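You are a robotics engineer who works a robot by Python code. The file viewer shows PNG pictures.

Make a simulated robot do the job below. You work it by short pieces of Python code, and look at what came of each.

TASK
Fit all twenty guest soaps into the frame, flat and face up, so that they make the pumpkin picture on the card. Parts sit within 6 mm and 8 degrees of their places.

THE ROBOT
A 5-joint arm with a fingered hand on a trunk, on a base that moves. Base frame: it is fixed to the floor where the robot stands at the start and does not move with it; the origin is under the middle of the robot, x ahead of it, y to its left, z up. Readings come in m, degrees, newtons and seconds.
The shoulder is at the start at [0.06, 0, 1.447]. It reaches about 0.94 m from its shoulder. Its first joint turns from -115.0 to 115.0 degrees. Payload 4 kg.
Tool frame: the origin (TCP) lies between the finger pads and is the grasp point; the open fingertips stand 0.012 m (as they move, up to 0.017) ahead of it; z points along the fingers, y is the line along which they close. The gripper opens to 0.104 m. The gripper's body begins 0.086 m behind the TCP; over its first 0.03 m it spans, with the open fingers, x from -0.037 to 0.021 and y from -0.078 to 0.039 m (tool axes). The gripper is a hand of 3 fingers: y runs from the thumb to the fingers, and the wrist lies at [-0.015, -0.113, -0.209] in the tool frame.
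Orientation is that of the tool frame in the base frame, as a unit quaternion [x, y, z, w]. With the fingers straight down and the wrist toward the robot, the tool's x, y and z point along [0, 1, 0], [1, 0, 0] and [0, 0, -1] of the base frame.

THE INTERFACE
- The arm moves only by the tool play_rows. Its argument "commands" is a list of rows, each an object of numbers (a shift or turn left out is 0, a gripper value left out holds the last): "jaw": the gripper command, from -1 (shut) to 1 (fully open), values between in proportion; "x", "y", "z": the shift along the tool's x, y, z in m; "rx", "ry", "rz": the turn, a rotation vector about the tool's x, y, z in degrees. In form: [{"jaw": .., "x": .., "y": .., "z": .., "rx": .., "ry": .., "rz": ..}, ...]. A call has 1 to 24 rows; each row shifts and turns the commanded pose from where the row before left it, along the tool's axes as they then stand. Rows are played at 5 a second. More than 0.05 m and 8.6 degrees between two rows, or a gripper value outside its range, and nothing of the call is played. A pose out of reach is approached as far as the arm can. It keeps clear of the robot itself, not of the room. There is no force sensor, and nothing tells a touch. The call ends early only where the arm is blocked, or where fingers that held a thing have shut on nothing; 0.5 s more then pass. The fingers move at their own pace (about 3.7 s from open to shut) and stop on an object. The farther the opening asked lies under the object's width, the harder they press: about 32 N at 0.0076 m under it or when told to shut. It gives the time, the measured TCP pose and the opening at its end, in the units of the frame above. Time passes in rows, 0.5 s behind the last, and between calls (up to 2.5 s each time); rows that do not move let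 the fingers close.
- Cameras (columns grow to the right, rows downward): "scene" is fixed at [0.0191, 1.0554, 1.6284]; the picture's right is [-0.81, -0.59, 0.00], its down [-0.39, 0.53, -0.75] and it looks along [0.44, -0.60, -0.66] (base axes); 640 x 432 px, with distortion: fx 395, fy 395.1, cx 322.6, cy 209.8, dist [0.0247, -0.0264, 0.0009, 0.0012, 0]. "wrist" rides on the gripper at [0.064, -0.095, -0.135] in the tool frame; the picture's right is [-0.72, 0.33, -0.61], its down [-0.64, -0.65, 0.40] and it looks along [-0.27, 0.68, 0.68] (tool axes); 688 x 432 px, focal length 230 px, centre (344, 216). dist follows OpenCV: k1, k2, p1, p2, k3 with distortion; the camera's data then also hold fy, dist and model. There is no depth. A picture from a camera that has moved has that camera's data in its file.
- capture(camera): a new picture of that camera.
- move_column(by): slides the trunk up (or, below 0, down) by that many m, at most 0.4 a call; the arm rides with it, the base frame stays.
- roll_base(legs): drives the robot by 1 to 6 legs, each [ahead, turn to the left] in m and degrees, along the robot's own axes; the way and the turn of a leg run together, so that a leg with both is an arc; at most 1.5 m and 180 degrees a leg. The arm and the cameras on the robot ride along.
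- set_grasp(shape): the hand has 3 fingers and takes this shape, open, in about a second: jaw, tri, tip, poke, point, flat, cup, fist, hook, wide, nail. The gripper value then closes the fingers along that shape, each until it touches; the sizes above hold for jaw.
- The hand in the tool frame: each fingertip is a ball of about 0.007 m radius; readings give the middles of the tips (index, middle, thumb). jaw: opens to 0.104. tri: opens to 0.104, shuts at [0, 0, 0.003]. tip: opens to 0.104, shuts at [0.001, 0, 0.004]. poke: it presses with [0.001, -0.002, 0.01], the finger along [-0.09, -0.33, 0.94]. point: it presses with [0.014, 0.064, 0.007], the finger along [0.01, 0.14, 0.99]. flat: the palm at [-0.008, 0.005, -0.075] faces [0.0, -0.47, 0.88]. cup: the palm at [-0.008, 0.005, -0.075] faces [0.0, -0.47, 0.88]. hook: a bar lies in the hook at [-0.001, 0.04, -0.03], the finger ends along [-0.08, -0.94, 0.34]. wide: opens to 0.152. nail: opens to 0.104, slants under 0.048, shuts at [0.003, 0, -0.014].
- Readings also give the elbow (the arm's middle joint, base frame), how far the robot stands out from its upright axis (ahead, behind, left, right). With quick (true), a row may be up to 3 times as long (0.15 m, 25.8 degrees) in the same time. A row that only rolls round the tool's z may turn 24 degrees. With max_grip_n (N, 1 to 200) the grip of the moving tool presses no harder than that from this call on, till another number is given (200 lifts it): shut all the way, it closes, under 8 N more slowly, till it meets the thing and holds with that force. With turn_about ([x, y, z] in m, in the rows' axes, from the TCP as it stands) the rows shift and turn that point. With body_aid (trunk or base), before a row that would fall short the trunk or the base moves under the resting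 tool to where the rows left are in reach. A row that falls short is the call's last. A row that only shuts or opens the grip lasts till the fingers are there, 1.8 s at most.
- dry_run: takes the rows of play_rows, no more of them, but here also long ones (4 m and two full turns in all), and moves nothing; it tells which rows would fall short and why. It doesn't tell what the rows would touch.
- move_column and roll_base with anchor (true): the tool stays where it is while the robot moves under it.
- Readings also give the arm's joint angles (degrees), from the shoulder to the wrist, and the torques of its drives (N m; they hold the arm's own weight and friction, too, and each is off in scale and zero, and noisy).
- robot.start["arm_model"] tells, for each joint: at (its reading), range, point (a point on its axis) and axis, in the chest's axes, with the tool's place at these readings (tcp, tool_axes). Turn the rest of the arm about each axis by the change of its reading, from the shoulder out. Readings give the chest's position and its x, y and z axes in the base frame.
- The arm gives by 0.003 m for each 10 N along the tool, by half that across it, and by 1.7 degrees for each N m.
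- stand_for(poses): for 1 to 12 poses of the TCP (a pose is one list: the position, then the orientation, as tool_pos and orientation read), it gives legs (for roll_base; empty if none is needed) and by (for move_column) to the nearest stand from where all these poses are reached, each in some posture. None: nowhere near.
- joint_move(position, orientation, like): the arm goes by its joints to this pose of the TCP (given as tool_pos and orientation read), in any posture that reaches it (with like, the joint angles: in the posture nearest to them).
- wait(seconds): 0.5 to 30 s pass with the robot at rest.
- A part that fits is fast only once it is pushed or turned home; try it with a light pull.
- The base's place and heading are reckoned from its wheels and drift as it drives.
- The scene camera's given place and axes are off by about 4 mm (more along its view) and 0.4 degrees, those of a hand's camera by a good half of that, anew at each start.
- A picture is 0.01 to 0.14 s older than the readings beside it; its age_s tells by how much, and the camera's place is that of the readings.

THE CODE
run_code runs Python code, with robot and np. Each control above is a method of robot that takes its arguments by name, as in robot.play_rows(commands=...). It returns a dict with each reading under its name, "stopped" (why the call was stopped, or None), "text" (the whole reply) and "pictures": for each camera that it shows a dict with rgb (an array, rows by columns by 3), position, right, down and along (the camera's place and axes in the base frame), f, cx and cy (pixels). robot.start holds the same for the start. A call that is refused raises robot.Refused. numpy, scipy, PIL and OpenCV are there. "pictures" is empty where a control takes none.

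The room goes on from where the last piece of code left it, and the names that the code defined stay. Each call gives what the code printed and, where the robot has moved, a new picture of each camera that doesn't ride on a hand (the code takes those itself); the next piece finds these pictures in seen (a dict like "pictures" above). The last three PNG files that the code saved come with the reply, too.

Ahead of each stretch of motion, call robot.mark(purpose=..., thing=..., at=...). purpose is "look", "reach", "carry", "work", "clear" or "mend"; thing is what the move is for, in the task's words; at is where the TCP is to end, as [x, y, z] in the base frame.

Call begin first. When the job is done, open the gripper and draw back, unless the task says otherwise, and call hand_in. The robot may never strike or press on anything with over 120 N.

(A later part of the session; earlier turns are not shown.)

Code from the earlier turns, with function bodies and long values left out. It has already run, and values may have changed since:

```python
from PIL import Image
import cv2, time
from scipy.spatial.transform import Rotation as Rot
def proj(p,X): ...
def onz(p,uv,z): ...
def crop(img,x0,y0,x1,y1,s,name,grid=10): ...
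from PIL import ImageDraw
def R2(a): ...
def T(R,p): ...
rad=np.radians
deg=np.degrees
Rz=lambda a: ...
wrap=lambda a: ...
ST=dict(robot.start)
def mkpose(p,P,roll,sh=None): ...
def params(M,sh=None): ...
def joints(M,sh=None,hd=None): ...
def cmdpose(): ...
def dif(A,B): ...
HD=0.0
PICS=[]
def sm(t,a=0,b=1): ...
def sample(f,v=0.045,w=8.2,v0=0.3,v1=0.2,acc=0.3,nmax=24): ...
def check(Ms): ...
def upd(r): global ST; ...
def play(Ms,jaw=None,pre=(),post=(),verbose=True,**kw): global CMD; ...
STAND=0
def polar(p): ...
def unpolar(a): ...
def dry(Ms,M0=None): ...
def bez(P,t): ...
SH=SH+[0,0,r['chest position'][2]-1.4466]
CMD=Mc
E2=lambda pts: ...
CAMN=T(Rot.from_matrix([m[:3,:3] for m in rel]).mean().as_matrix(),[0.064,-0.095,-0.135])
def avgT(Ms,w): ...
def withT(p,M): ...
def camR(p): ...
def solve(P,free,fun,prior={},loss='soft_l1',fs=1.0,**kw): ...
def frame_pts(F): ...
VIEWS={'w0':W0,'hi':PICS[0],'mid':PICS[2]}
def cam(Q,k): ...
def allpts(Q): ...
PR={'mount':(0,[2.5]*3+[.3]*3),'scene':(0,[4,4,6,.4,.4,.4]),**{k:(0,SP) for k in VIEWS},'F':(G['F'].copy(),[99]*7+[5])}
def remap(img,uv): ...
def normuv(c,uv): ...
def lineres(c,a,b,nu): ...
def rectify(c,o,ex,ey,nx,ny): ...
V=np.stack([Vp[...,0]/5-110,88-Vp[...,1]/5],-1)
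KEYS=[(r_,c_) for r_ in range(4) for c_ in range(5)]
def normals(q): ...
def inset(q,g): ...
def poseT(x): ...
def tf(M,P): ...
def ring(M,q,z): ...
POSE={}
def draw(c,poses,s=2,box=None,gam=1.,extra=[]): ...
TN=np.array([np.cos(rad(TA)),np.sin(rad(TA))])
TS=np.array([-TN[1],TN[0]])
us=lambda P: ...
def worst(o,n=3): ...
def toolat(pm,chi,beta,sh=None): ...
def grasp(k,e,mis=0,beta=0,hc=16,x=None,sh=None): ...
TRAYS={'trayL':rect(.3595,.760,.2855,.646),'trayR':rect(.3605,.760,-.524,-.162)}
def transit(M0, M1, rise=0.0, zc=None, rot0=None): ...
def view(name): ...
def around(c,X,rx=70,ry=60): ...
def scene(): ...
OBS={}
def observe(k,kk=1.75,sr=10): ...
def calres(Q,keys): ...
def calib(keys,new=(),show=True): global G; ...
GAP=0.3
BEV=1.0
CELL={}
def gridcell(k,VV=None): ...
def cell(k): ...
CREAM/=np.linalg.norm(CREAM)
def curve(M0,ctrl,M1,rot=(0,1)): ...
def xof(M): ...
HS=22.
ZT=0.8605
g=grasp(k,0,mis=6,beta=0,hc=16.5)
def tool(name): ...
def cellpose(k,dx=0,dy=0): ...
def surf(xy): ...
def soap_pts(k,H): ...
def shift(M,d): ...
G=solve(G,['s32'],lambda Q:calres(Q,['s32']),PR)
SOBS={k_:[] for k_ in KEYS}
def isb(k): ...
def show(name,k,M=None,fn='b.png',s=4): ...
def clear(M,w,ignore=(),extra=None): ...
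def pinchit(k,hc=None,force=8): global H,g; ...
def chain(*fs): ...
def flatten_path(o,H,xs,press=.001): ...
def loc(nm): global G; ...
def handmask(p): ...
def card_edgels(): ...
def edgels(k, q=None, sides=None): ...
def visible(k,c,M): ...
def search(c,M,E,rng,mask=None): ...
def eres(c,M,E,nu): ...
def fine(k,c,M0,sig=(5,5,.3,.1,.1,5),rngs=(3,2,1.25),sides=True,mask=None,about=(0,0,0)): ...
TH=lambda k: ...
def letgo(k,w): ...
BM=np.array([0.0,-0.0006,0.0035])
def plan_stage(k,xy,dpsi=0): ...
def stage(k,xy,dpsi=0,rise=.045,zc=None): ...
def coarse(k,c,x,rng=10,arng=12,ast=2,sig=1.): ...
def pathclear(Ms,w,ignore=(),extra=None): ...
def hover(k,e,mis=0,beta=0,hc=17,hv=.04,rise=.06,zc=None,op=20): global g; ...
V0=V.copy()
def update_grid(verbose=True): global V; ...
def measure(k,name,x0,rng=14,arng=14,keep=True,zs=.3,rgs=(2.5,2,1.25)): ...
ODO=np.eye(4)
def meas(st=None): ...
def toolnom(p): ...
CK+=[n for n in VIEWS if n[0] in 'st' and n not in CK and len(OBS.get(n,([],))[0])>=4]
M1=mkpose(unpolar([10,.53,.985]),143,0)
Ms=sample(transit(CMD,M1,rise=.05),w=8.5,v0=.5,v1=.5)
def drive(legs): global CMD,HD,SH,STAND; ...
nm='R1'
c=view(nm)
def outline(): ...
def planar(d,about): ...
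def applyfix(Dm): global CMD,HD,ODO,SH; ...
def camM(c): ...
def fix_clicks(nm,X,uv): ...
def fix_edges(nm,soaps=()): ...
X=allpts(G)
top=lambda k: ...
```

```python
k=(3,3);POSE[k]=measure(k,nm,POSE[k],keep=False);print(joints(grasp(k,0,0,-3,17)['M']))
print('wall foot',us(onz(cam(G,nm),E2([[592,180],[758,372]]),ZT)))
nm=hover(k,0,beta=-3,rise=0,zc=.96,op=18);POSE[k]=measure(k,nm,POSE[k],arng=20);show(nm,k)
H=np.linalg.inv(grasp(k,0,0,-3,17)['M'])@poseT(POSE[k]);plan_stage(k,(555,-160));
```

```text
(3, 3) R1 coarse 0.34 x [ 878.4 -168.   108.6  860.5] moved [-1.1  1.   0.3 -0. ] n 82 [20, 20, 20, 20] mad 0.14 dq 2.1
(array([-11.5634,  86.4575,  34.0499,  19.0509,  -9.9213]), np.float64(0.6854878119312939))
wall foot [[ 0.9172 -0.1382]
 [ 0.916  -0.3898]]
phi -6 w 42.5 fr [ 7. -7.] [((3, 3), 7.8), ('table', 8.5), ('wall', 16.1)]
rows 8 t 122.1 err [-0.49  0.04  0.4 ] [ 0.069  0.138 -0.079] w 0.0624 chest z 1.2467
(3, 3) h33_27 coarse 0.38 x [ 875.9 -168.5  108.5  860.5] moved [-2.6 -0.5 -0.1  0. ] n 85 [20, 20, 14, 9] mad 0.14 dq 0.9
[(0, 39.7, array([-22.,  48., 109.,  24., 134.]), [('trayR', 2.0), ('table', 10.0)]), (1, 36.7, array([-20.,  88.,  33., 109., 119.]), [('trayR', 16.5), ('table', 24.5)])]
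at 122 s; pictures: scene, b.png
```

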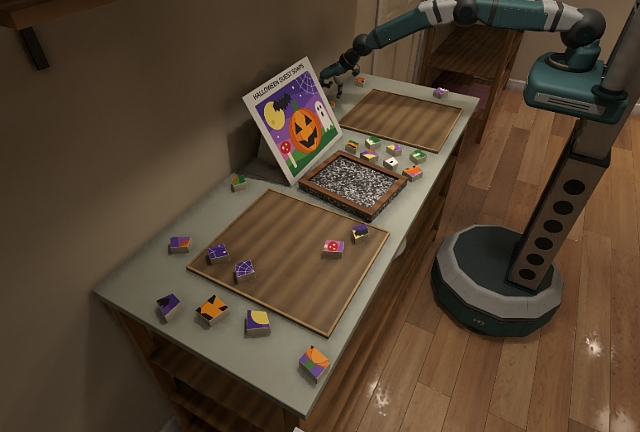

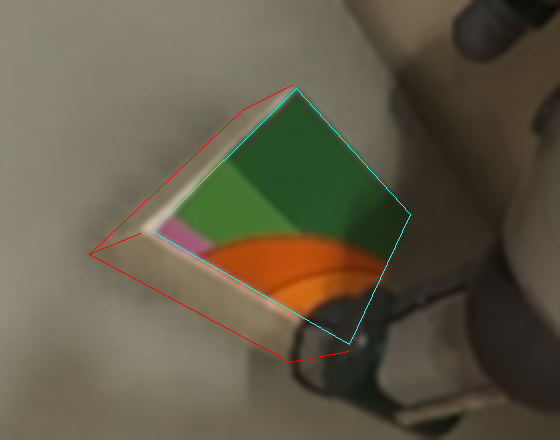

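```python
def transit(M0,M1,rise=0.,zc=None,rot0=None):
    a,b=params(M0),params(M1);p0,p1=M0[:3,3],M1[:3,3];L=np.linalg.norm((p1-p0)[:2])
    zc=max(p0[2]+rise,p1[2]) if zc is None else zc
    pa=p0+[0,0,rise*.6];ctrl=[pa,np.r_[p0[:2],zc+.01*(rise>0)],np.r_[p0[:2]*.85+p1[:2]*.15,zc+.01*(rise>0)],np.r_[p0[:2]*.15+p1[:2]*.85,zc],p1] if rise>0 else [p0,np.r_[p0[:2]*.3+p1[:2]*.7,zc],p1]
    pts=np.vstack([np.linspace(p0,pa,8)[:-1] if rise>0 else np.zeros((0,3)),[bez(ctrl,t) for t in np.linspace(0,1,80)]])
    s_=np.r_[0,np.cumsum(np.linalg.norm(np.diff(pts,axis=0),axis=1)+1e-9)];s0=(rise*.6 if rot0 is None else rot0)/s_[-1];s_/=s_[-1]
    far=max(a['r'],b['r'])>.62 and L>.15
    def f(t):
        u=np.clip((t-s0)/(1-s0),0,1);u=.6*u+.4*sm(u);p=np.array([np.interp(t,s_,pts[:,i]) for i in range(3)])
        uP=np.linalg.norm((p-p0)[:2])/L if far else u
        return mkpose(p,a['P']+(b['P']-a['P'])*uP,a['roll']+(b['roll']-a['roll'])*u)
    return f
nm,M=pinchit(k,force=6)
nm=stage(k,(465,-170),rise=.05);draw(cam(G,nm),POSE,1).save('a.png');update_grid()
k=(2,3);nm=hover(k,2,op=18);POSE[k]=measure(k,nm,POSE[k],arng=20);show(nm,k)
```

```text
[('table', 8.5), ((3, 3), 8.6), ('wall', 17.0)]
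rows 6 t 125.0 err [0.15 0.87 0.9 ] [ 0.073 -0.211  0.07 ] w 0.0364 chest z 1.2467
w 42.4 {'d': array([-0.43, -0.44,  0.6 , -0.38,  0.08,  0.04]), 'sd': array([0.18, 0.26, 0.25, 0.2 , 0.27, 0.19]), 'n': [54, 42, 0, 6, 5], 'mad': 0.22} tips [[3.2, -24.5, 18.3], [-3.3, 27.0, 16.1]] [-2.5 -6.9]
[(0, 39.1, array([-28.,  43., 126.,  13., 146.]), [('trayR', 2.2), ('table', 10.2)]), (1, 21.7, array([-27.,  64.,  82.,  77., 137.]), [('trayR', 15.1), ('table', 23.1)])]
carry [('trayR', 28.0), ('trayRrim', 28.9), ('table', 36.0)]
end [('trayRrim', 23.3), ((3, 0), 50.1), ((1, 0), 74.2)]
rows 7 t 132.1 err [0.97 1.59 0.39] [0.076 0.011 0.038] w 0.0603 chest z 1.2467
(3, 3) s33_29 coarse 0.33 x [ 463.7 -168.9  -32.1  868.6] moved [-1.3  1.1 -0.4  0.1] n 85 [9, 17, 12, 0] mad 0.12 dq 0.7
inset inner, border [1.6137 1.0393] [0.0476 0.0539] max res 1.1684231066075046
phi -10 w 40.1 fr [ 11. -11.] [((2, 3), 7.7), ('table', 9.3), ('wall', 20.6)]
rows 22 t 137.0 err [ 2.03 -0.58 -0.75] [-0.095  0.12   0.047] w 0.0605 chest z 1.2467
(2, 3) h23_30 coarse 0.45 x [ 903.3 -441.6  -80.8  860.5] moved [-2.8  9.6  3.2 -0. ] n 96 [20, 15, 19, 20] mad 0.1 dq 3.4
at 137 s; pictures: scene, a.png, b.png
```

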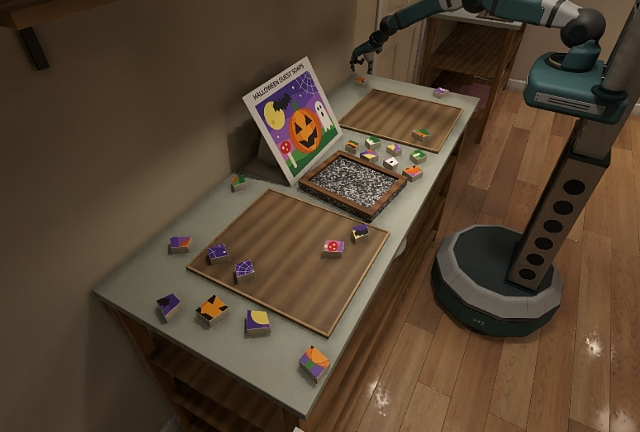

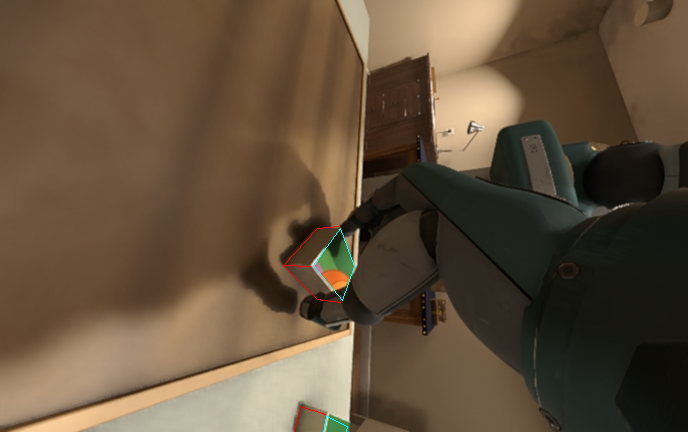

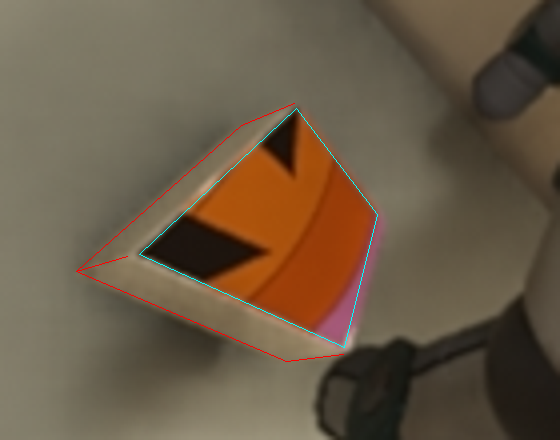

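```python
nm,M=pinchit(k,force=6);assert ST['gripper_width']>.028
nm=stage(k,(555,-160),rise=.05);draw(cam(G,nm),POSE,1).save('a.png');update_grid()
k=(1,4);nm=hover(k,1);POSE[k]=measure(k,nm,POSE[k],arng=20);show(nm,k)
```

```text
[((2, 3), 8.3), ('table', 9.3), ('wall', 21.1)]
rows 6 t 140.0 err [-0.41  0.83  0.56] [ 0.081  0.065 -0.106] w 0.0371 chest z 1.2467
w 40.5 {'d': array([-1.26,  0.65,  0.62, -0.13,  0.19, -0.09]), 'sd': array([0.18, 0.23, 0.23, 0.19, 0.21, 0.17]), 'n': [77, 43, 0, 29, 18], 'mad': 0.23} tips [[-1.5, 22.0, 16.1], [-0.1, -29.5, 17.2]] [-3.9 -7. ]
[(2, 34.7, array([-26.,  56.,  91.,  30., -34.]), [('trayR', 2.5), ('table', 10.5)]), (3, 13.0, array([-27.,  49., 123., -32., -38.]), [('trayR', 11.5), ('table', 19.5)])]
carry [((3, 3), 23.7), ('trayR', 28.0), ('table', 36.0)]
end [('trayRrim', 25.6), ((3, 3), 32.1), ((1, 0), 60.6)]
rows 20 t 145.3 err [0.01 0.9  0.19] [-0.055  0.173 -0.038] w 0.0578 chest z 1.2467
(2, 3) s23_32 coarse 0.31 x [ 556.9 -159.4  -30.7  868.6] moved [ 1.9  0.6 -0.7  0.1] n 76 [12, 1, 12, 16] mad 0.08 dq 0.4
inset inner, border [1.6128 1.0393] [0.0434 0.0539] max res 1.8155940471809935
phi -7 w 43.6 fr [-4.  4.] [((1, 4), 8.8), ('table', 9.4), ('trayRrim', 74.6)]
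rows 13 t 148.4 err [1.09 2.21 0.13] [ 0.042 -0.008  0.111] w 0.0659 chest z 1.2467
(1, 4) h14_33 coarse 0.56 x [ 563.6 -548.2   -5.4  860.4] moved [ 2.6  2.7 -0.4 -0.1] n 136 [11, 19, 19, 16] mad 0.11 dq 1.0
at 148 s; pictures: scene, a.png, b.png
```

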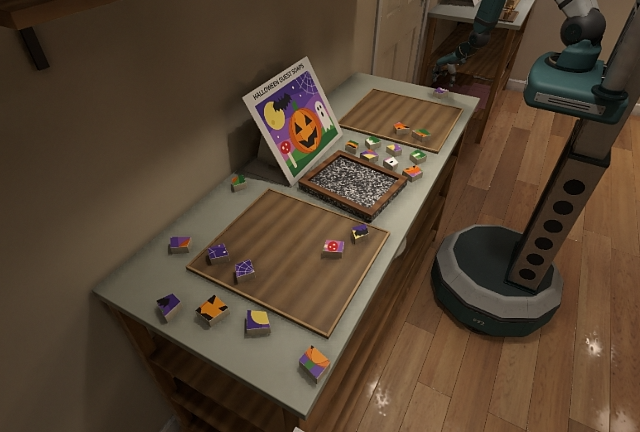

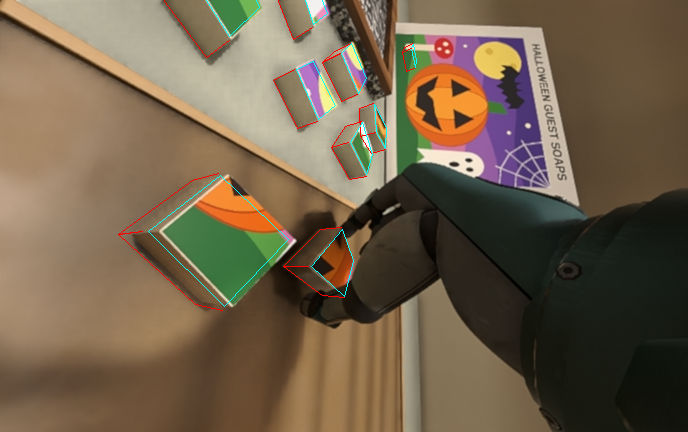

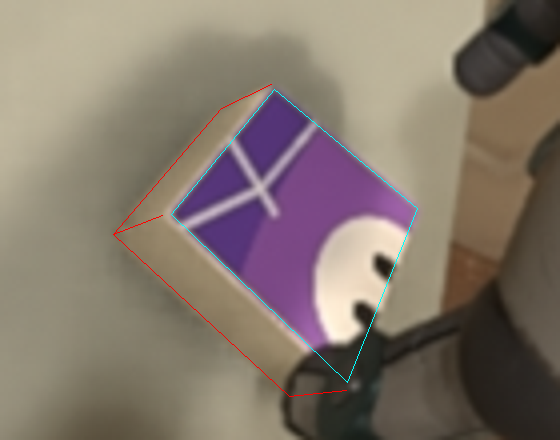

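```python
nm,M=pinchit(k,hc=17.5,force=7);assert ST['gripper_width']>.03
SFt=np.r_[0.082*TN+0.303*TS,SH[2]]
for k_,e in (((3,1),1),((3,1),2),((1,3),2),((0,2),0),((0,2),3),((2,2),0),((2,2),3),((0,3),1),((1,2),2),((0,0),2),((0,4),0),((2,0),0),((0,1),3),((0,1),2)):
    try: g_=grasp(k_,e,0,0,17,sh=SFt);print(k_,e,round(g_['phi']),joints(g_['M'],SFt,14),worst(clear(g_['M'],(g_['w']+18)/1000,[k_]),3))
    except Exception as ex: print(k_,e,'no')
pr=params(CMD);M1=mkpose(unpolar(polar(CMD[:3,3])+[0,.04,.09]),pr['P'],pr['roll'])
Ms=sample(curve(CMD,[CMD[:3,3]+[0,0,.07]],M1));check(Ms)
robot.mark(purpose='carry',thing=TH(k),at=(np.r_[cellpose(k)[:2]/1000,.902]).tolist())
play(Ms)
```

```text
[('table', 9.9), ((1, 4), 10.1), ('trayRrim', 71.9)]
rows 6 t 151.5 err [-0.11  0.08 -0.48] [0.009 0.095 0.003] w 0.035 chest z 1.2467
w 43.3 {'d': array([-0.72, -0.17,  0.67,  0.23,  0.21,  0.61]), 'sd': array([0.19, 0.17, 0.22, 0.2 , 0.19, 0.14]), 'n': [105, 38, 0, 29, 17], 'mad': 0.28} tips [[25.9, -3.4, 16.8], [-27.5, 1.0, 17.2]] [-4.  -6.4]
(3, 1) 1 19 (array([ 8.5363, 79.6289, 50.324 ,  9.0929, 29.7526]), np.float64(0.6599621281882032)) [('card', 3.7), ('table', 9.9), ('wall', 10.4)]
(3, 1) 2 -56 (array([  4.0325,  78.601 ,  66.5457, -28.5227, -67.8082]), np.float64(0.6213011305376133)) [('table', 8.9), ('trayL', 9.9), ('trayLrim', 24.6)]
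(1, 3) 2 -13 (array([-14.8099,  95.675 ,  14.8818,  30.5917, -20.7054]), np.float64(0.6978369156518061)) [('table', 9.3), ('trayLrim', 23.1), ('trayL', 25.1)]
(0, 2) 0 -30 (array([-29.9732,  77.792 ,  55.162 ,   0.8885, -43.6453]), np.float64(0.6497826481109654)) [('table', 9.1), ((2, 2), 34.1), ('trayLrim', 63.0)]
(0, 2) 3 no
(2, 2) 0 -39 (array([-32.7915,  64.9728,  89.9959, -26.4748, -53.1867]), np.float64(0.5437178832749266)) [('table', 9.0), ('trayLrim', 18.8), ('trayL', 20.4)]
(2, 2) 3 56 (array([-27.4834,  71.7054,  93.7911, -48.6203,  67.5508]), np.float64(0.5289315811111646)) [('table', 10.3), ((0, 4), 11.9), ('trayLrim', 14.3)]
(0, 3) 1 -22 (array([-17.9948,  64.9518,  80.1571,  -7.1504, -33.3216]), np.float64(0.5792385867199175)) [('trayL', 9.2), ('trayLrim', 15.6), ('table', 17.2)]
(1, 2) 2 -14 (array([-49.7455,  50.9103, 121.1851, -31.4014, -23.0202]), np.float64(0.40611150670985396)) [('table', 9.3), ('trayLrim', 23.0), ('trayL', 24.4)]
(0, 0) 2 1 (array([-33.7571,  55.7581, 103.53  , -16.2895,   1.0186]), np.float64(0.48837837642213844)) [('table', 9.5), ('trayLrim', 10.2), ('trayL', 12.5)]
(0, 4) 0 -16 (array([-22.0884,  57.2038,  98.0956, -15.0563, -25.078 ]), np.float64(0.5114608289965679)) [('trayL', 9.2), ('trayLrim', 13.1), ('table', 17.2)]
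(2, 0) 0 -1 (array([ -9.008 ,  46.5359, 137.4256, -40.9641,  -1.1392]), np.float64(0.3219265395419377)) [('trayL', 9.5), ((0, 1), 15.3), ('table', 17.5)]
(0, 1) 3 -27 (array([ -2.0082,  51.8279, 147.8469, -64.1671, -39.9195]), np.float64(0.2644278091540577)) [('trayL', 9.1), ((2, 0), 13.1), ('table', 17.1)]
(0, 1) 2 30 (array([  6.3723,  58.1516, 148.4158, -72.9139,  44.0391]), np.float64(0.261222902440355)) [('trayL', 10.1), ('table', 18.1), ('trayLrim', 23.7)]
rows 5 t 153.0 err [-0.61  0.76  1.02] [ 0.17   0.082 -0.079] w 0.0349 chest z 1.2467
at 153 s; pictures: scene
```

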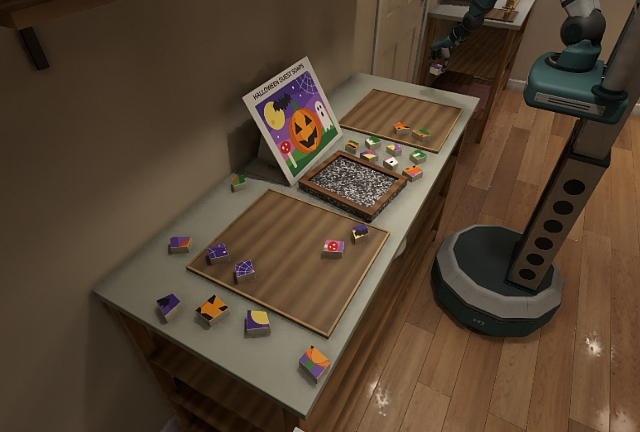

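```python
drive([[0,-89.0],[-0.715,0],[0,97]])
nm='F1';c=view(nm)
Mh,info=fine(k,c,tool(nm)@H,sig=(2,2,2,3,3,3),about=(0,0,17));print(info)
draw(c,{**POSE,k:Mh},2,extra=outline()).crop((0,0,1000,864)).save('a.png')
```

```text
None [-0.0415, 0.2939, 14.2] 164.7 [-0.0424, 0.2971, 1.2464] 0.0356
[-0.0098  0.3128  1.2483] 14.319159384431464 {'th': np.float64(-9.843234857919926), 'P': np.float64(142.53725446927916), 'roll': np.float64(-11.00777417544425), 'off': np.float64(-0.0073590244815446345), 'r': np.float64(0.38208047452531896), 'dz': np.float64(-0.06714893389444243)}
{'d': array([-1.5 ,  1.17,  2.31,  1.08,  0.65, -0.38]), 'sd': array([0.25, 0.22, 0.35, 0.29, 0.27, 0.15]), 'n': [104, 38, 0, 24, 14], 'mad': 0.24}
at 165 s; pictures: scene, a.png
```

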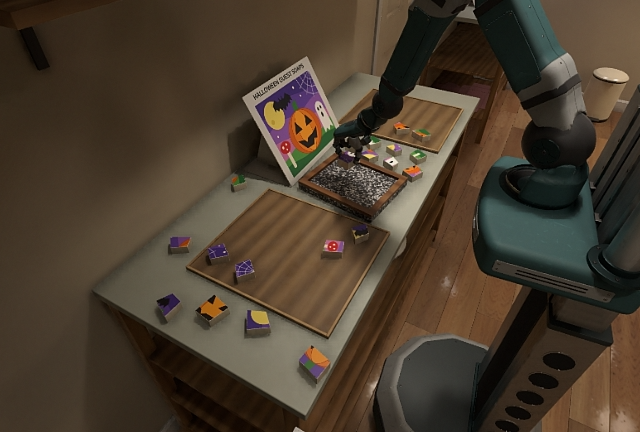

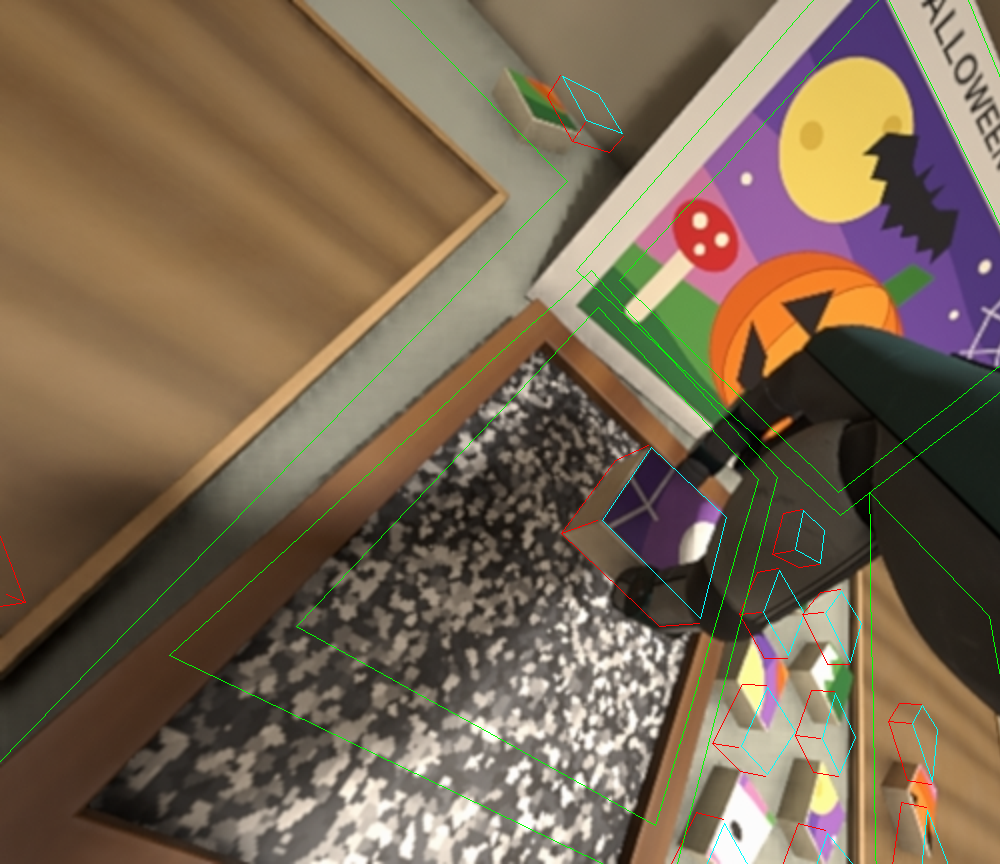

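```python
def maskheld(nm,k,M):
    p=VIEWS[nm];c=cam(G,nm);q=inset(cell(k),-2.);u=proj(c,np.vstack([ring(M,q,-1),ring(M,q,HS+1)]))
    p.setdefault('hmask',p['mask'].copy());m=p['hmask'].copy();cv2.fillConvexPoly(m,cv2.convexHull(u.round().astype(np.int32)),1);p['mask']=m
maskheld(nm,k,Mh);X=allpts(G)
fix_clicks(nm,np.array([X['fi'][3],X['fi'][0],X['fo'][3],X['ci'][3]]),E2([[546,339],[76,815],[538,297],[577,305]]))
fix_edges(nm);print(SH,us(SH),HD,len(OBS[nm][1]))
c=loc(nm);print(G[nm]);SF=SH.copy()
for k_,e,b in (((3,1),1,0),((1,3),2,-4),((0,2),0,0),((0,1),3,0)):
    g_=grasp(k_,e,0,b,17);print(k_,e,round(g_['phi']),joints(g_['M']),worst(clear(g_['M'],(g_['w']+18)/1000,[k_]),3))
draw(c,{**POSE,k:tool(nm)@H},1,extra=outline()).save('a.png')
```

```text
[53.2024 -5.1657 -0.3774] [[0.0, 0.4], [0.0, -0.1], [0.1, -0.0], [-0.4, 0.0]]
[ 0.3896 -0.8062  0.1   ] [0.0483 0.2122 0.0248]
[ 0.023   0.0327 -0.0067] [0.0464 0.2076 0.0243]
[-0.0137 -0.0756  0.0073] [0.0467 0.2071 0.0243]
[0.0438 0.3068 1.2483] [0.0824 0.2987] 14.042459518684115 29
[ 0.1176 -0.0097 -0.3199  0.0111 -0.0252  0.0335]
(3, 1) 1 19 (array([ 8.2754, 79.4777, 50.7313,  8.7222, 30.1547]), np.float64(0.6591503067614858)) [('card', 3.1), ('table', 9.9), ('wall', 10.5)]
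(1, 3) 2 -14 (array([-15.0445,  87.4579,  32.8865,  16.7152, -20.298 ]), np.float64(0.6867886498266003)) [('table', 7.6), ('trayLrim', 21.7), ('trayL', 24.1)]
(0, 2) 0 -30 (array([-30.1871,  78.2769,  53.9989,   1.7416, -43.2757]), np.float64(0.6523363048844255)) [('table', 9.1), ((2, 2), 34.3), ('trayLrim', 63.0)]
(0, 1) 3 -26 (array([ -2.5832,  51.516 , 147.7544, -63.4073, -39.0565]), np.float64(0.2649483968076974)) [('trayL', 9.1), ((2, 0), 13.4), ('table', 17.1)]
at 165 s; pictures: a.png
```

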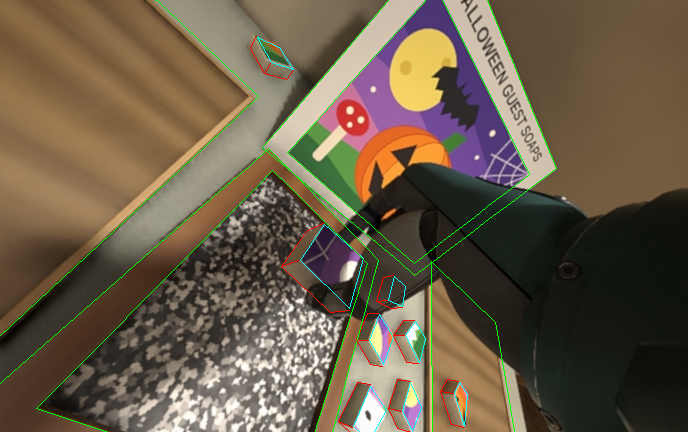

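```python
def search(c,M,E,rng,mask=None):
    U=proj(c,tf(M,E[:,:3]/1000));e=proj(c,tf(M,(E[:,:3]+E[:,3:6])/1000))-U;e/=np.linalg.norm(e,axis=1,keepdims=True)+1e-12;nn=np.c_[-e[:,1],e[:,0]]
    nn*=np.sign(((proj(c,tf(M,(E[:,:3]+E[:,6:9])/1000))-U)*nn).sum(1))[:,None];h,w=c['rgb'].shape[:2]
    ok=(U[:,0]>4)&(U[:,0]<w-5)&(U[:,1]>4)&(U[:,1]<h-5);U=np.where(ok[:,None],U,10);mask=c['mask'] if mask is None else mask
    ok&=mask[U[:,1].round().astype(int),U[:,0].round().astype(int)]==0
    o=np.arange(-np.ceil(rng*4)-2,np.ceil(rng*4)+2.1)/4
    prof=lambda o:sum(remap(c['fl'],(U+e*j)[:,None]+o[None,:,None]*nn[:,None]) for j in (-.7,0,.7))/3
    pr=prof(o);gr=pr[:,4:]-pr[:,:-4];o=o[2:-2];dv=E[:,9:12].copy();b=E[:,12]==1;s0=np.array([.3,.4,.5,.8,.8])[E[:,12].astype(int)]
    # a print's border: follow the colour's fading, not the brightness of the thin rim
    Ain=prof(np.array([-rng-1.,-rng-.25])).mean(1);u=-(Ain-(Ain@CREAM)[:,None]*CREAM);un=np.linalg.norm(u,axis=1);col=b&(un>.13*np.linalg.norm(Ain,axis=1))&(un>10)
    dv[col]=u[col];s0[b&~col]=.6
    dn=np.linalg.norm(dv,axis=1);gg=np.where(dn[:,None]>0,(gr*(dv/(dn[:,None]+1e-9))[:,None]).sum(2),np.linalg.norm(gr,axis=2))
    j=gg.argmax(1);ar=np.arange(len(U));ok&=(j>0)&(j<len(o)-1)&(gg[ar,j]>3.5);j=np.clip(j,1,len(o)-2)
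    d=(gg[ar,j-1]-gg[ar,j+1])/(2*(gg[ar,j-1]-2*gg[ar,j]+gg[ar,j+1])-1e-6)
    sg=np.hypot(s0,3/np.maximum(gg[ar,j],1))
    return np.where(ok)[0],normuv(c,(U+(o[j]+.25*np.clip(d,-1,1))[:,None]*nn)[ok]),sg[ok]
names=list(VIEWS);print(names)
since={(3,2):'s32',(3,4):'h10_11',(1,0):'s10_13',(2,1):'s21_16',(1,1):'s11_19',(2,4):'s24_22',(3,0):'s30_25'}
JO=[]
for k_,n0 in since.items():
    for n in names[names.index(n0):names.index('s30_25')+1]:
        c=cam(G,n);M0=poseT(POSE[k_])
        if np.linalg.norm(c['position']-M0[:3,3])>.33: continue
        M,info=fine(k_,c,M0,sig=(1.5,1.5,.3,.1,.1,1.5),sides=False)
        if info['n']==0 or info['n'][0]<25 or info['mad']>.25: continue
        E=edgels(k_,sides=visible(k_,c,M));ii,nu,sg=search(c,M,E,1.75);JO.append((k_,n,E[ii],nu,sg))
vs=sorted({o[1] for o in JO});print(len(JO),vs)
P={**G,**{k_:POSE[k_][:3].copy() for k_ in since},'zs':np.array([860.5,0.])}
def fn(Q):
    cs_={n:cam(Q,n) for n in vs};r=calres(Q,vs)
    for k_,n,E,nu,sg in JO:
        m=E[:,12]==0;E=E[m].copy();E[:,:2]*=1+Q['zs'][1]/100;r.append(eres(cs_[n],poseT(np.r_[Q[k_],Q['zs'][0]]),E,nu[m])/sg[m]/1.5)
    return r
t0=time.time();Q=solve(P,list(since)+['zs']+vs,fn,PR,n=6);print(Q['zs'],Q['_sd']['zs'],time.time()-t0)
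for k_ in since: print(k_,(Q[k_]-POSE[k_][:3]).round(2))
for n in vs: print(n,Q[n].round(2))
```

```text
['w0', 'hi', 'mid', 'h32', 'g32', 'c32', 'r32', 's32', 'h34', 'c34_9', 't34', 'h10_11', 'c10_12', 's10_13', 'h21_14', 'c21_15', 's21_16', 'h11_17', 'c11_18', 's11_19', 'h24_20', 'c24_21', 's24_22', 'h30_23', 'c30_24', 's30_25', 'R1', 'h33_27', 'c33_28', 's33_29', 'h23_30', 'c23_31', 's23_32', 'h14_33', 'c14_34', 'F1']
17 ['c10_12', 'h10_11', 's10_13', 's11_19', 's21_16', 's24_22', 's30_25', 's32', 't34']
Traceback (most recent call last):
  File "code18", line 33, in solve
    o=least_squares(g,np.zeros_like(x0),jac=jac,x_scale='jac',max_nfev=kw.get('n',25),ftol=1e-5)
  File "code18", line 25, in g
    Q=un(x0+dx);r=np.concatenate([np.ravel(a) for a in fun(Q)])
                                                       ~~~^^^
  File "code62", line 31, in fn
    cs_={n:cam(Q,n) for n in vs};r=calres(Q,vs)
                                   ~~~~~~^^^^^^
  File "code26", line 15, in calres
    c=cam(Q,k);eo,ti=OBS[k]
                     ~~~^^^
KeyError: 'c10_12'
at 165 s; pictures: none, as the robot has not moved
```

```python
observe('c10_12')
t0=time.time();Q=solve(P,list(since)+['zs']+vs,fn,PR,n=6);print(Q['zs'],Q['_sd']['zs'],time.time()-t0)
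for k_ in since: print(k_,(Q[k_]-POSE[k_][:3]).round(2))
for n in vs: print(n,Q[n].round(2))
```

```text
[860.9905  -0.028 ] [0.1464 0.1714] 2.2669739723205566
(3, 2) [-0.12 -0.32  0.1 ]
(3, 4) [-0.09 -0.1  -0.11]
(1, 0) [-0.19  0.11  0.53]
(2, 1) [-0.11 -0.05 -0.04]
(1, 1) [0.57 0.04 0.01]
(2, 4) [ 0.22  0.04 -0.  ]
(3, 0) [ 0.1  -0.19 -0.19]
c10_12 [ 0.12  0.33 -0.44 -0.04  0.02  0.05]
h10_11 [ 0.59 -0.07  0.06 -0.03 -0.06 -0.03]
s10_13 [ 0.08 -0.1  -0.08  0.03  0.01  0.03]
s11_19 [-0.74 -0.06  0.39  0.09 -0.24 -0.08]
s21_16 [ 0.29  0.09 -0.3   0.04  0.09  0.05]
s24_22 [ 0.15 -0.19  0.24  0.14  0.    0.06]
s30_25 [ 0.08  0.08 -0.14 -0.07 -0.01  0.02]
s32 [ 0.06  0.26  0.44  0.02 -0.02 -0.1 ]
t34 [ 0.48  0.02 -0.12 -0.04  0.05 -0.01]
at 165 s; pictures: none, as the robot has not moved
```

```python
for n in vs: G[n]=Q[n]
for k_ in since: POSE[k_][:3]=Q[k_]
ZT=0.8611
for k_ in POSE: POSE[k_][3]=surf(POSE[k_][:2])
for k_,n,*_ in JO:
    if n not in [a for a,_ in SOBS[k_]]: SOBS[k_].append((n,POSE[k_].copy()))
def gridfit(rngs=(2.5,1.5),verbose=True):
    global V
    items=[(k_,n,x) for k_ in KEYS for n,x in SOBS[k_]]
    zf=lambda x:G['F'][7] if x[3]>875 else surf(x[:2])
    P={'V':V.ravel().copy(),'g':np.array([GAP+BEV,GAP+BEV,BEV,BEV,HS]),**{i:x[:3].copy() for i,(k_,n,x) in enumerate(items)}};cs_=[cam(G,n) for k_,n,x in items]
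    sgV=np.full(V.shape,2.);sgV[[0,-1],:,1]=.001;sgV[:,[0,-1],0]=.001
    for rng in rngs:
        ob=[]
        for i,(k_,n,x) in enumerate(items):
            M=poseT(np.r_[P[i],zf(x)]);E=edgels(k_,sides=visible(k_,cs_[i],M));ii,nu,sg=search(cs_[i],M,E,rng);m=E[ii,12]<4;ob.append((E[ii][m],nu[m],sg[m]))
        def one(Q,i):
            k_,n,x=items[i];E,nu,sg=ob[i];E=E.copy();kd=E[:,12];b=kd>0;ei=np.where(b,E[:,13],0).astype(int);gq=gridcell(k_,Q['V'].reshape(5,6,2));nn=normals(gq);gg=Q['g']
            off=-np.where(isb(k_),gg[1],gg[0])[ei]+gg[2]*(kd==2)+gg[3]*(kd==3)
            E[b,:2]=(gq[ei]+nn[ei]*off[:,None])[b];E[b,3:5]=(nn@R2(-np.pi/2))[ei][b];E[kd==3,2]=HS-gg[4]
            return eres(cs_[i],poseT(np.r_[Q[i],zf(x)]),E,nu)/sg
        cache={}
        def fn(Q):
            r=[]
            for i,(k_,n,x) in enumerate(items):
                key=(i,Q[i].tobytes(),Q['g'].tobytes(),gridcell(k_,Q['V'].reshape(5,6,2)).tobytes())
                if key not in cache: cache[key]=one(Q,i)
                r.append(cache[key])
            return r
        P=solve(P,['V','g']+list(range(len(items))),fn,{'V':(V0.ravel(),sgV.ravel())},loss='cauchy',fs=2,n=8);V=P['V'].reshape(5,6,2)
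        CELL.clear()
    print('inset inner, border, rim top, rim bottom, height',P['g'],P['_sd']['g'])
    if verbose:
        for k_ in KEYS:
            if SOBS[k_]:
                rr=[(one(P,i)*ob[i][2],ob[i][0]) for i,it in enumerate(items) if it[0]==k_];r=np.concatenate([a for a,_ in rr]);E=np.vstack([b for _,b in rr])
                print(k_,len(rr),[round(float(np.median(abs(r[m]))),2) if (m:=(E[:,12]==1)&(E[:,13]==e)).any() else None for e in range(4)])
    return P
GP=gridfit();print(V.round(1).tolist())
for nm_ in ('h14_33','c14_34','F1'):
    c=cam(G,nm_);M0=tool(nm_)@H if nm_[0]!='h' else poseT(POSE[k]);M,info=fine(k,c,M0,sig=(3,3,3,2,2,2),mask=VIEWS[nm_].get('hmask'),about=(0,0,17));print(nm_,xof(M),info)
```

```text
inset inner, border, rim top, rim bottom, height [ 1.3056  0.9972  0.588   0.7912 23.3232] [0.0207 0.0172 0.0355 0.1027 0.2543]
(1, 0) 6 [0.32, 0.43, 0.23, 0.47]
(1, 1) 3 [0.25, 0.18, 0.32, 0.26]
(1, 4) 1 [0.35, 0.22, 0.24, 0.33]
(2, 1) 4 [0.17, 0.21, 0.16, 0.23]
(2, 3) 1 [0.29, 0.23, 0.08, 0.18]
(2, 4) 3 [0.63, 0.16, 0.15, 0.35]
(3, 0) 2 [0.11, 0.19, 0.36, 0.33]
(3, 2) 4 [0.23, 0.12, 0.25, 0.19]
(3, 3) 1 [0.21, 0.3, 0.08, 0.23]
(3, 4) 6 [0.22, 0.28, 0.27, 0.34]
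[[[-110.0, 88.0], [-59.6, 88.0], [-15.6, 88.0], [19.0, 88.0], [68.0, 88.0], [110.0, 88.0]], [[-110.0, 37.5], [-69.2, 45.1], [-24.8, 52.3], [28.0, 42.0], [70.0, 50.3], [110.0, 43.7]], [[-110.0, 5.8], [-71.8, 3.8], [-26.7, 5.9], [27.7, -1.0], [63.0, -7.2], [110.0, -5.8]], [[-110.0, -45.2], [-69.2, -46.2], [-29.7, -50.1], [17.6, -51.8], [69.8, -38.1], [110.0, -48.3]], [[-110.0, -88.0], [-63.2, -88.0], [-17.4, -88.0], [20.3, -88.0], [64.1, -88.0], [110.0, -88.0]]]
h14_33 [ 563.0697 -547.2719   -5.2244  861.5041] {'d': array([-0.59,  0.6 ,  0.4 ,  0.78,  0.01,  0.14]), 'sd': array([0.26, 0.24, 0.46, 0.33, 0.27, 0.14]), 'n': [136, 60, 7, 17, 5], 'mad': 0.21}
c14_34 [ 562.7507 -547.9051   -4.4056  861.3645] {'d': array([-0.21,  0.08,  0.19,  0.9 , -0.28,  0.36]), 'sd': array([0.26, 0.23, 0.36, 0.28, 0.34, 0.14]), 'n': [105, 44, 0, 29, 17], 'mad': 0.27}
F1 [530.5657 229.0981   3.4878 952.3682] {'d': array([-0.26, -0.04,  0.67,  0.83, -0.51,  0.1 ]), 'sd': array([0.29, 0.26, 0.39, 0.31, 0.37, 0.15]), 'n': [103, 41, 0, 23, 16], 'mad': 0.33}
at 165 s; pictures: none, as the robot has not moved
```

```python
GAP=.5;BEV=.75
PLACED=[]
def handfor(xt,h,H):
    Mf=poseT(np.r_[xt[:3],xt[3]+h])@np.linalg.inv(H);M,phi=toolat(tf(Mf,BM),deg(np.arctan2(Mf[1,1],Mf[0,1])),deg(np.arcsin(-Mf[2,1])))
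    return M
def tilt(M): return deg(np.array([np.arcsin(M[2,1]),-np.arcsin(M[2,0])])).round(1)
def rel(k,x):
    x0=cellpose(k);return np.r_[(x[:2]-x0[:2])@R2(rad(x0[2])),wrap(x[2]-x0[2]),x[3]-x0[3]].round(2)
def held(k,tag,sig=(1.5,1.5,.4,1.,.6,2)):
    global H
    nm='%s%d%d_%d'%(tag,*k,len(PICS));view(nm);p=VIEWS[nm];maskheld(nm,k,tool(nm)@H);p['kmask']=p['mask'].copy();c=cam(G,nm)
    for k_ in POSE:
        if k_!=k:
            q=inset(cell(k_),-2.);M=poseT(POSE[k_]);u=proj(c,np.vstack([ring(M,q,0),ring(M,q,HS+1)]))
            if u.min()>-3000: cv2.fillConvexPoly(p['mask'],cv2.convexHull(u.round().astype(np.int32)),1)
    loc(nm);p['mask']=p['kmask'];c=cam(G,nm)
    M,info=fine(k,c,tool(nm)@H,sig=sig,mask=p['hmask'],about=(0,0,17));H=np.linalg.inv(tool(nm))@M
    print(nm,'loc',G[nm].round(2),len(OBS[nm][1]),'held',info['d'],info['n'],info['mad'],'rel',rel(k,xof(M)),'tilt',tilt(M));return nm,M
M,info=fine(k,cam(G,'c14_34'),poseT(POSE[k]),sig=(3,3,.3,.3,.3,5));H=np.linalg.inv(tool('c14_34'))@M
xt=cellpose(k,0.7,-2.8);Mp=handfor(cellpose(k,-.5,-2.8),15,H);print(tilt(Mp@H))
Ms=sample(curve(CMD,[Mp[:3,3]+[-.01,0,.04]],Mp),v=.03);print(worst(pathclear(Ms,g['w']/1000,[k],soap_pts(k,H))));check(Ms)
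robot.mark(purpose='carry',thing=TH(k),at=handfor(xt,1,H)[:3,3].tolist())
play(Ms);nm,M=held(k,'p');draw(cam(G,nm),{k:M},5,around(cam(G,nm),M[:3,3],90,70),.8,outline()).save('b.png')
```

```text
[ 4.7 -0.4]
[('frame', 2.9), ('floor', 12.6), ('table', 33.1)]
rows 6 t 166.4 err [ 1.02 -0.22  0.48] [-0.159 -0.11   0.196] w 0.0356 chest z 1.2464
p14_36 loc [ 0.27 -0.64  0.08  0.03 -0.11 -0.06] 18 held [-0.35  0.18  0.58  1.07  0.37 -0.59] [106, 37, 0, 29, 16] 0.3 rel [-1.26 -0.19 -0.38 16.1 ] tilt [5.6 0. ]
at 166 s; pictures: scene, b.png
```

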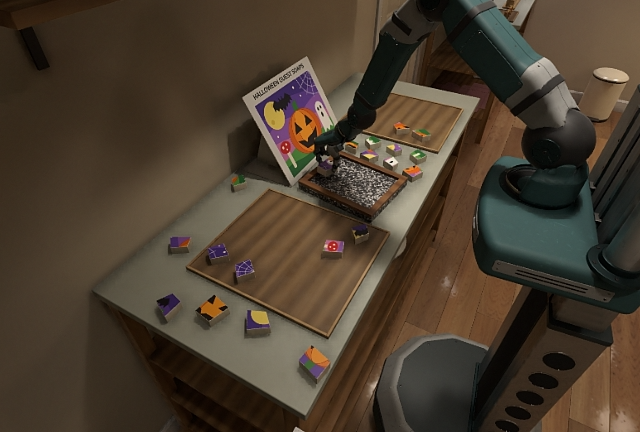

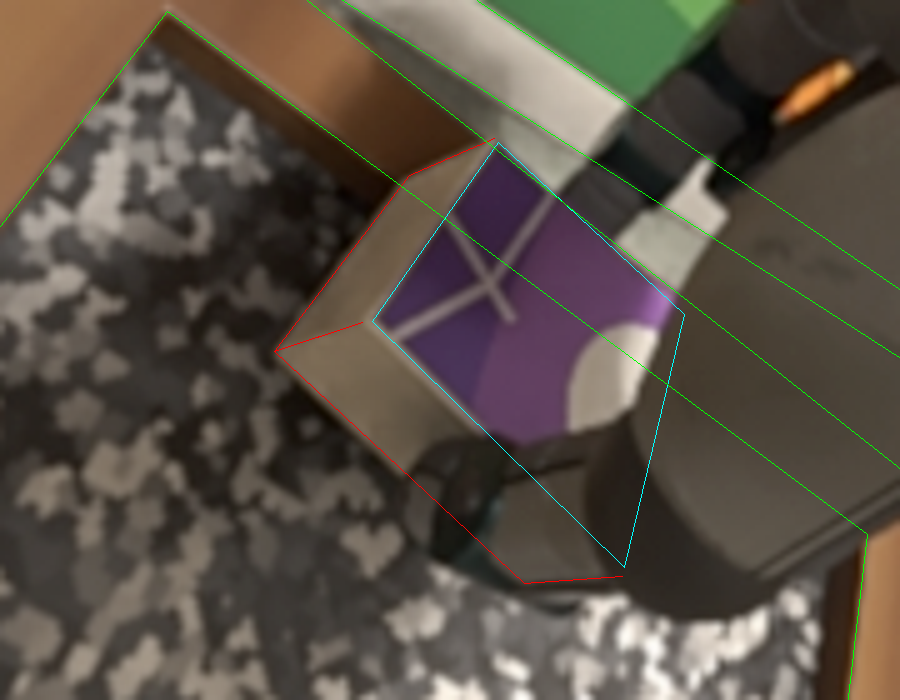

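```python
def corr(nm,M): return shift(M,CMD[:3,3]-tool(nm)[:3,3])
Mt=corr(nm,handfor(cellpose(k,1.0,-2.8),.8,H));pt=Mt[:3,3]
Ms=sample(curve(CMD,[pt+[-.002,0,.006],pt+[-.002,0,0]],Mt),v=.007);print(worst(pathclear(Ms,g['w']/1000,[k],soap_pts(k,H))))
play(Ms);nm,M=held(k,'q')
letgo(k,g['w']+12)
def seen_at(k,tag,x0,rng=5,arng=8):
    nm='%s%d%d_%d'%(tag,*k,len(PICS));view(nm);POSE[k]=np.r_[x0[:3],G['F'][7]];locs(nm)
    POSE[k]=locate(k,nm,POSE[k],rng,arng);return nm
def locs(nm):
    p=VIEWS[nm];m0=p['mask'].copy();c=cam(G,nm)
    for k_ in POSE:
        q=inset(cell(k_),-2.);M=poseT(POSE[k_]);u=proj(c,np.vstack([ring(M,q,0),ring(M,q,HS+1)]))
        if u.min()>-3000 and u.max()<4000: cv2.fillConvexPoly(p['mask'],cv2.convexHull(u.round().astype(np.int32)),1)
    loc(nm);p['mask']=m0
def locate(k,nm,x0,rng=5,arng=8,quiet=False):
    c=cam(G,nm);x,e=coarse(k,c,x0,rng=rng,arng=arng) if rng else (x0,0)
    M,info=fine(k,c,poseT(x),sig=(3,3,.15,.1,.1,4),rngs=(2,1.5,1.25),sides=False);x=np.r_[xof(M)[:3],x0[3]]
    if not quiet: print(k,'score',e,'n',info['n'],'mad',info.get('mad'),'moved',(x-x0)[:3].round(2),*(('rel',rel(k,x)[:3]) if x0[3]>875 else ('at',x.round(1))))
    return x
nm=seen_at(k,'o',xof(M));PLACED.append(k)
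draw(cam(G,nm),{k:POSE[k]},5,around(cam(G,nm),M[:3,3],90,70),.8,outline()).save('b.png')
```

```text
[('floor', -2.2), ('frame', -1.1), ('table', 18.3)]
rows 5 t 167.8 err [0.28 0.28 3.66] [ 0.123 -0.327 -0.218] w 0.0367 chest z 1.2471
q14_37 loc [-0.26 -0.79 -0.25 -0.13 -0.06  0.09] 14 held [-1.6   0.27  0.68 -0.68 -1.19  0.46] [105, 42, 0, 28, 18] 0.29 rel [-0.06 -1.81  0.16  3.77] tilt [ 4.7 -2. ]
(1, 4) score 0.28 n [105, 41, 0, 0, 0] mad 0.35 moved [-1.23 -2.5   0.14] rel [-1.27 -4.31  0.3 ]
at 169 s; pictures: scene, b.png
```

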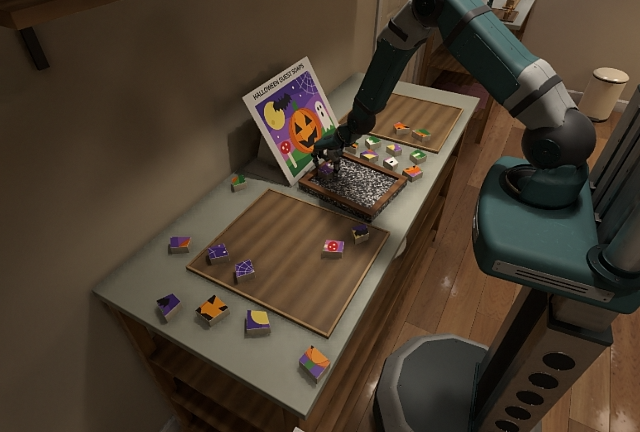

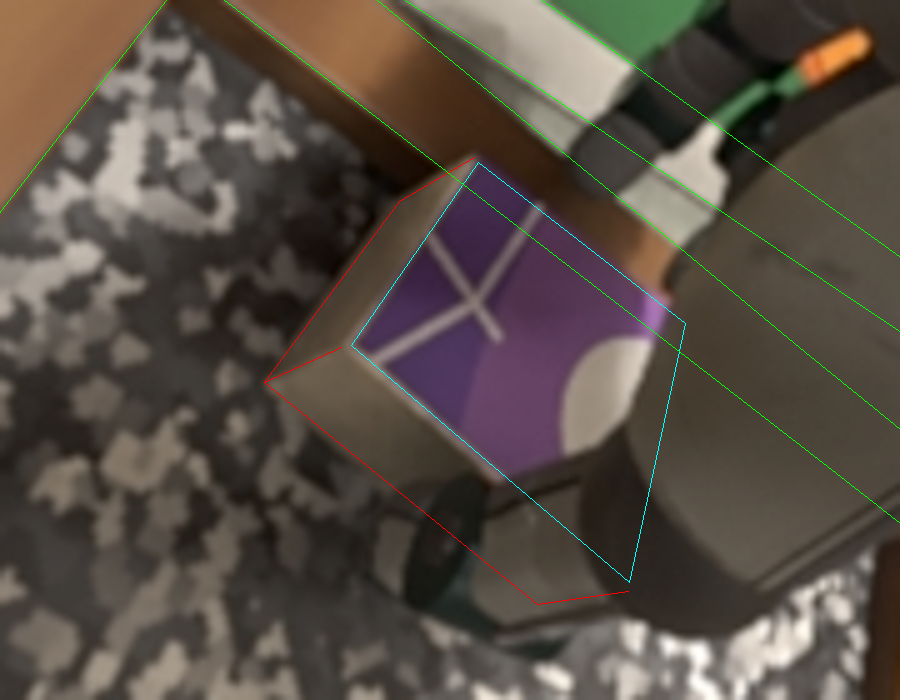

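```python
for n in ('p14_36','q14_37',nm):
    Mt_=tool(n);ft=np.array(VIEWS[n]['st']['fingertips']);print(n,dif(VIEWS[n]['cmd'],Mt_)[0],'tips over rim',((tf(Mt_,ft)[[0,2],2])*1000-G['F'][6]).round(1),ft[[0,2]].tolist(),VIEWS[n]['st']['joint torques'])
crop(255*(VIEWS['q14_37']['rgb']/255)**.6,290,205,380,315,6,'a.png')
```

```text
p14_36 [-0.4   0.86  0.34] tips over rim [21.4 22. ] [[-0.0001, 0.0244, 0.0037], [-0.0002, -0.0292, 0.0031]] [1.39, -22.42, -0.34, -2.72, 0.06, -0.99, -0.11]
q14_37 [-0.45  0.31  2.46] tips over rim [8.7 8.4] [[-0.0002, 0.0217, 0.0038], [-0.0006, -0.03, 0.0034]] [0.99, -20.22, -0.41, -1.77, 0.05, -0.6, -0.08]
o14_38 [-0.4   0.48  0.27] tips over rim [6.3 7. ] [[0.0001, 0.0368, 0.0041], [-0.0002, -0.0357, 0.0026]] [1.17, -21.56, -0.28, -1.35, 0.06, -0.33, -0.1]
at 169 s; pictures: a.png
```

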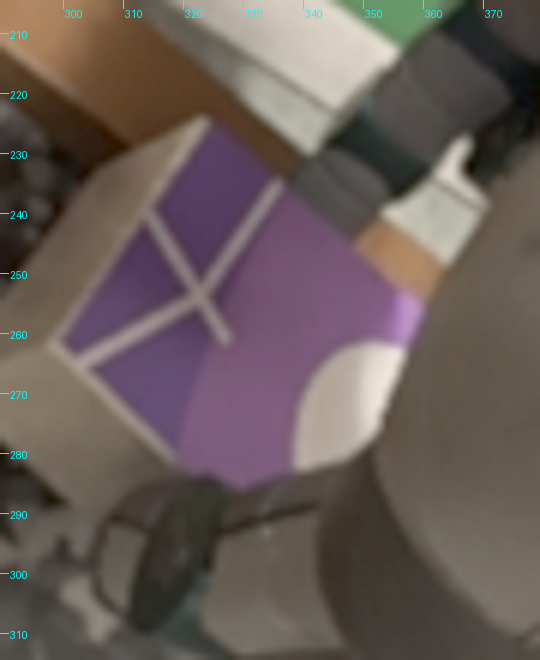

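```python
def zscan(k,nm,x,dzs=(-2,-1,0,1,2,3,4)):
    c=cam(G,nm);M=poseT(x);d=M[:3,3]+[0,0,HS/1000]-c['position'];out=[]
    for dz in dzs:
        x2=x.copy();x2[[0,1,3]]+=d/d[2]*dz;M,info=fine(k,c,poseT(x2),sig=(3,3,.01,.01,.01,4),rngs=(2,1.5),sides=False)
        E=edgels(k,sides=visible(k,c,M));ii,nu,sg=search(c,M,E,2);E=E[ii];r=eres(c,M,E,nu)
        out.append((dz,round(float(np.sqrt(np.mean(np.minimum(r[E[:,12]==0]**2,.5)))),3),round(float(np.mean(abs(r[E[:,12]==1]))),2),[round(float(np.median(r[m])),2) for e in range(4) if (m:=(E[:,12]==3)&(E[:,13]==e)).any()]))
    print(k,nm,out)
zscan(k,nm,POSE[k]);zscan(k,'h14_33',np.r_[SOBS[k][0][1][:3],861.1]);zscan(k,'c14_34',np.array([562.75,-547.9,-4.4,861.1]))
crop(255*(VIEWS[nm]['rgb']/255)**.6,260,205,380,315,7,'a.png')
```

```text
(1, 4) o14_38 [(-2, 0.401, 0.72, [1.27, 1.62]), (-1, 0.393, 0.64, [1.12, 1.45]), (0, 0.396, 0.6, [0.94, 1.18]), (1, 0.409, 0.55, [0.7, 0.95]), (2, 0.43, 0.5, [0.65]), (3, 0.449, 0.52, [0.39]), (4, 0.47, 0.59, [-0.05])]
(1, 4) h14_33 [(-2, 0.247, 0.44, [1.03]), (-1, 0.244, 0.37, [0.81]), (0, 0.251, 0.33, [0.63]), (1, 0.27, 0.33, [0.42]), (2, 0.292, 0.37, [0.22]), (3, 0.32, 0.48, [-0.0]), (4, 0.349, 0.57, [-0.25])]
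(1, 4) c14_34 [(-2, 0.366, 0.63, [1.1, 1.39]), (-1, 0.363, 0.62, [0.87, 1.14]), (0, 0.368, 0.67, [0.63, 0.83]), (1, 0.381, 0.67, [0.38, 0.51]), (2, 0.401, 0.75, [0.1, 0.14]), (3, 0.425, 0.83, [-0.13, -0.1]), (4, 0.443, 0.88, [-0.43, -0.38])]
at 169 s; pictures: a.png
```

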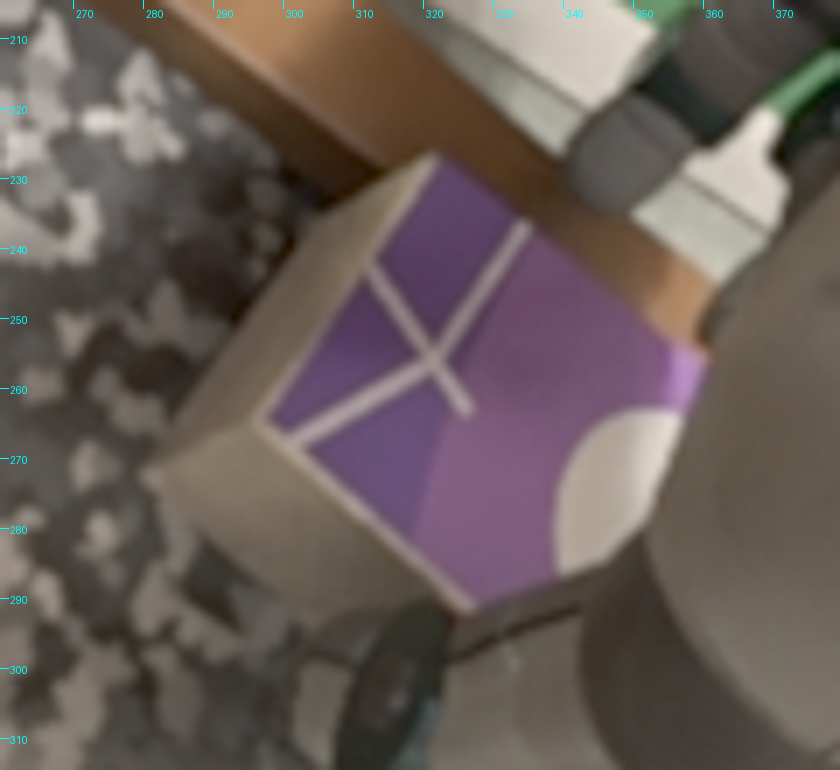

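```python
fo=frame_pts(G['F'])[0];a,b=fo[1],fo[2];ex=(b-a)/np.linalg.norm(b-a);ims=[]
for n in ('r32','s10_13','s21_16','t34'):
    im=rectify(cam(G,n),a+ex*.12+[0,0,.004],ex/7000,np.array([0,0,-1/7000]),1100,300)[0]
    I=Image.fromarray((255*np.clip(im/255,0,1)**.7).astype(np.uint8));d=ImageDraw.Draw(I)
    for h in (0,10,30,32,34):
        for x_ in range(0,1100,200): d.line([x_,(h+4)*7,x_+30,(h+4)*7],fill=(255,0,0))
    ims.append(np.array(I))
Image.fromarray(np.vstack(ims[:3])).save('a.png')
```

```text
at 169 s; pictures: a.png
```

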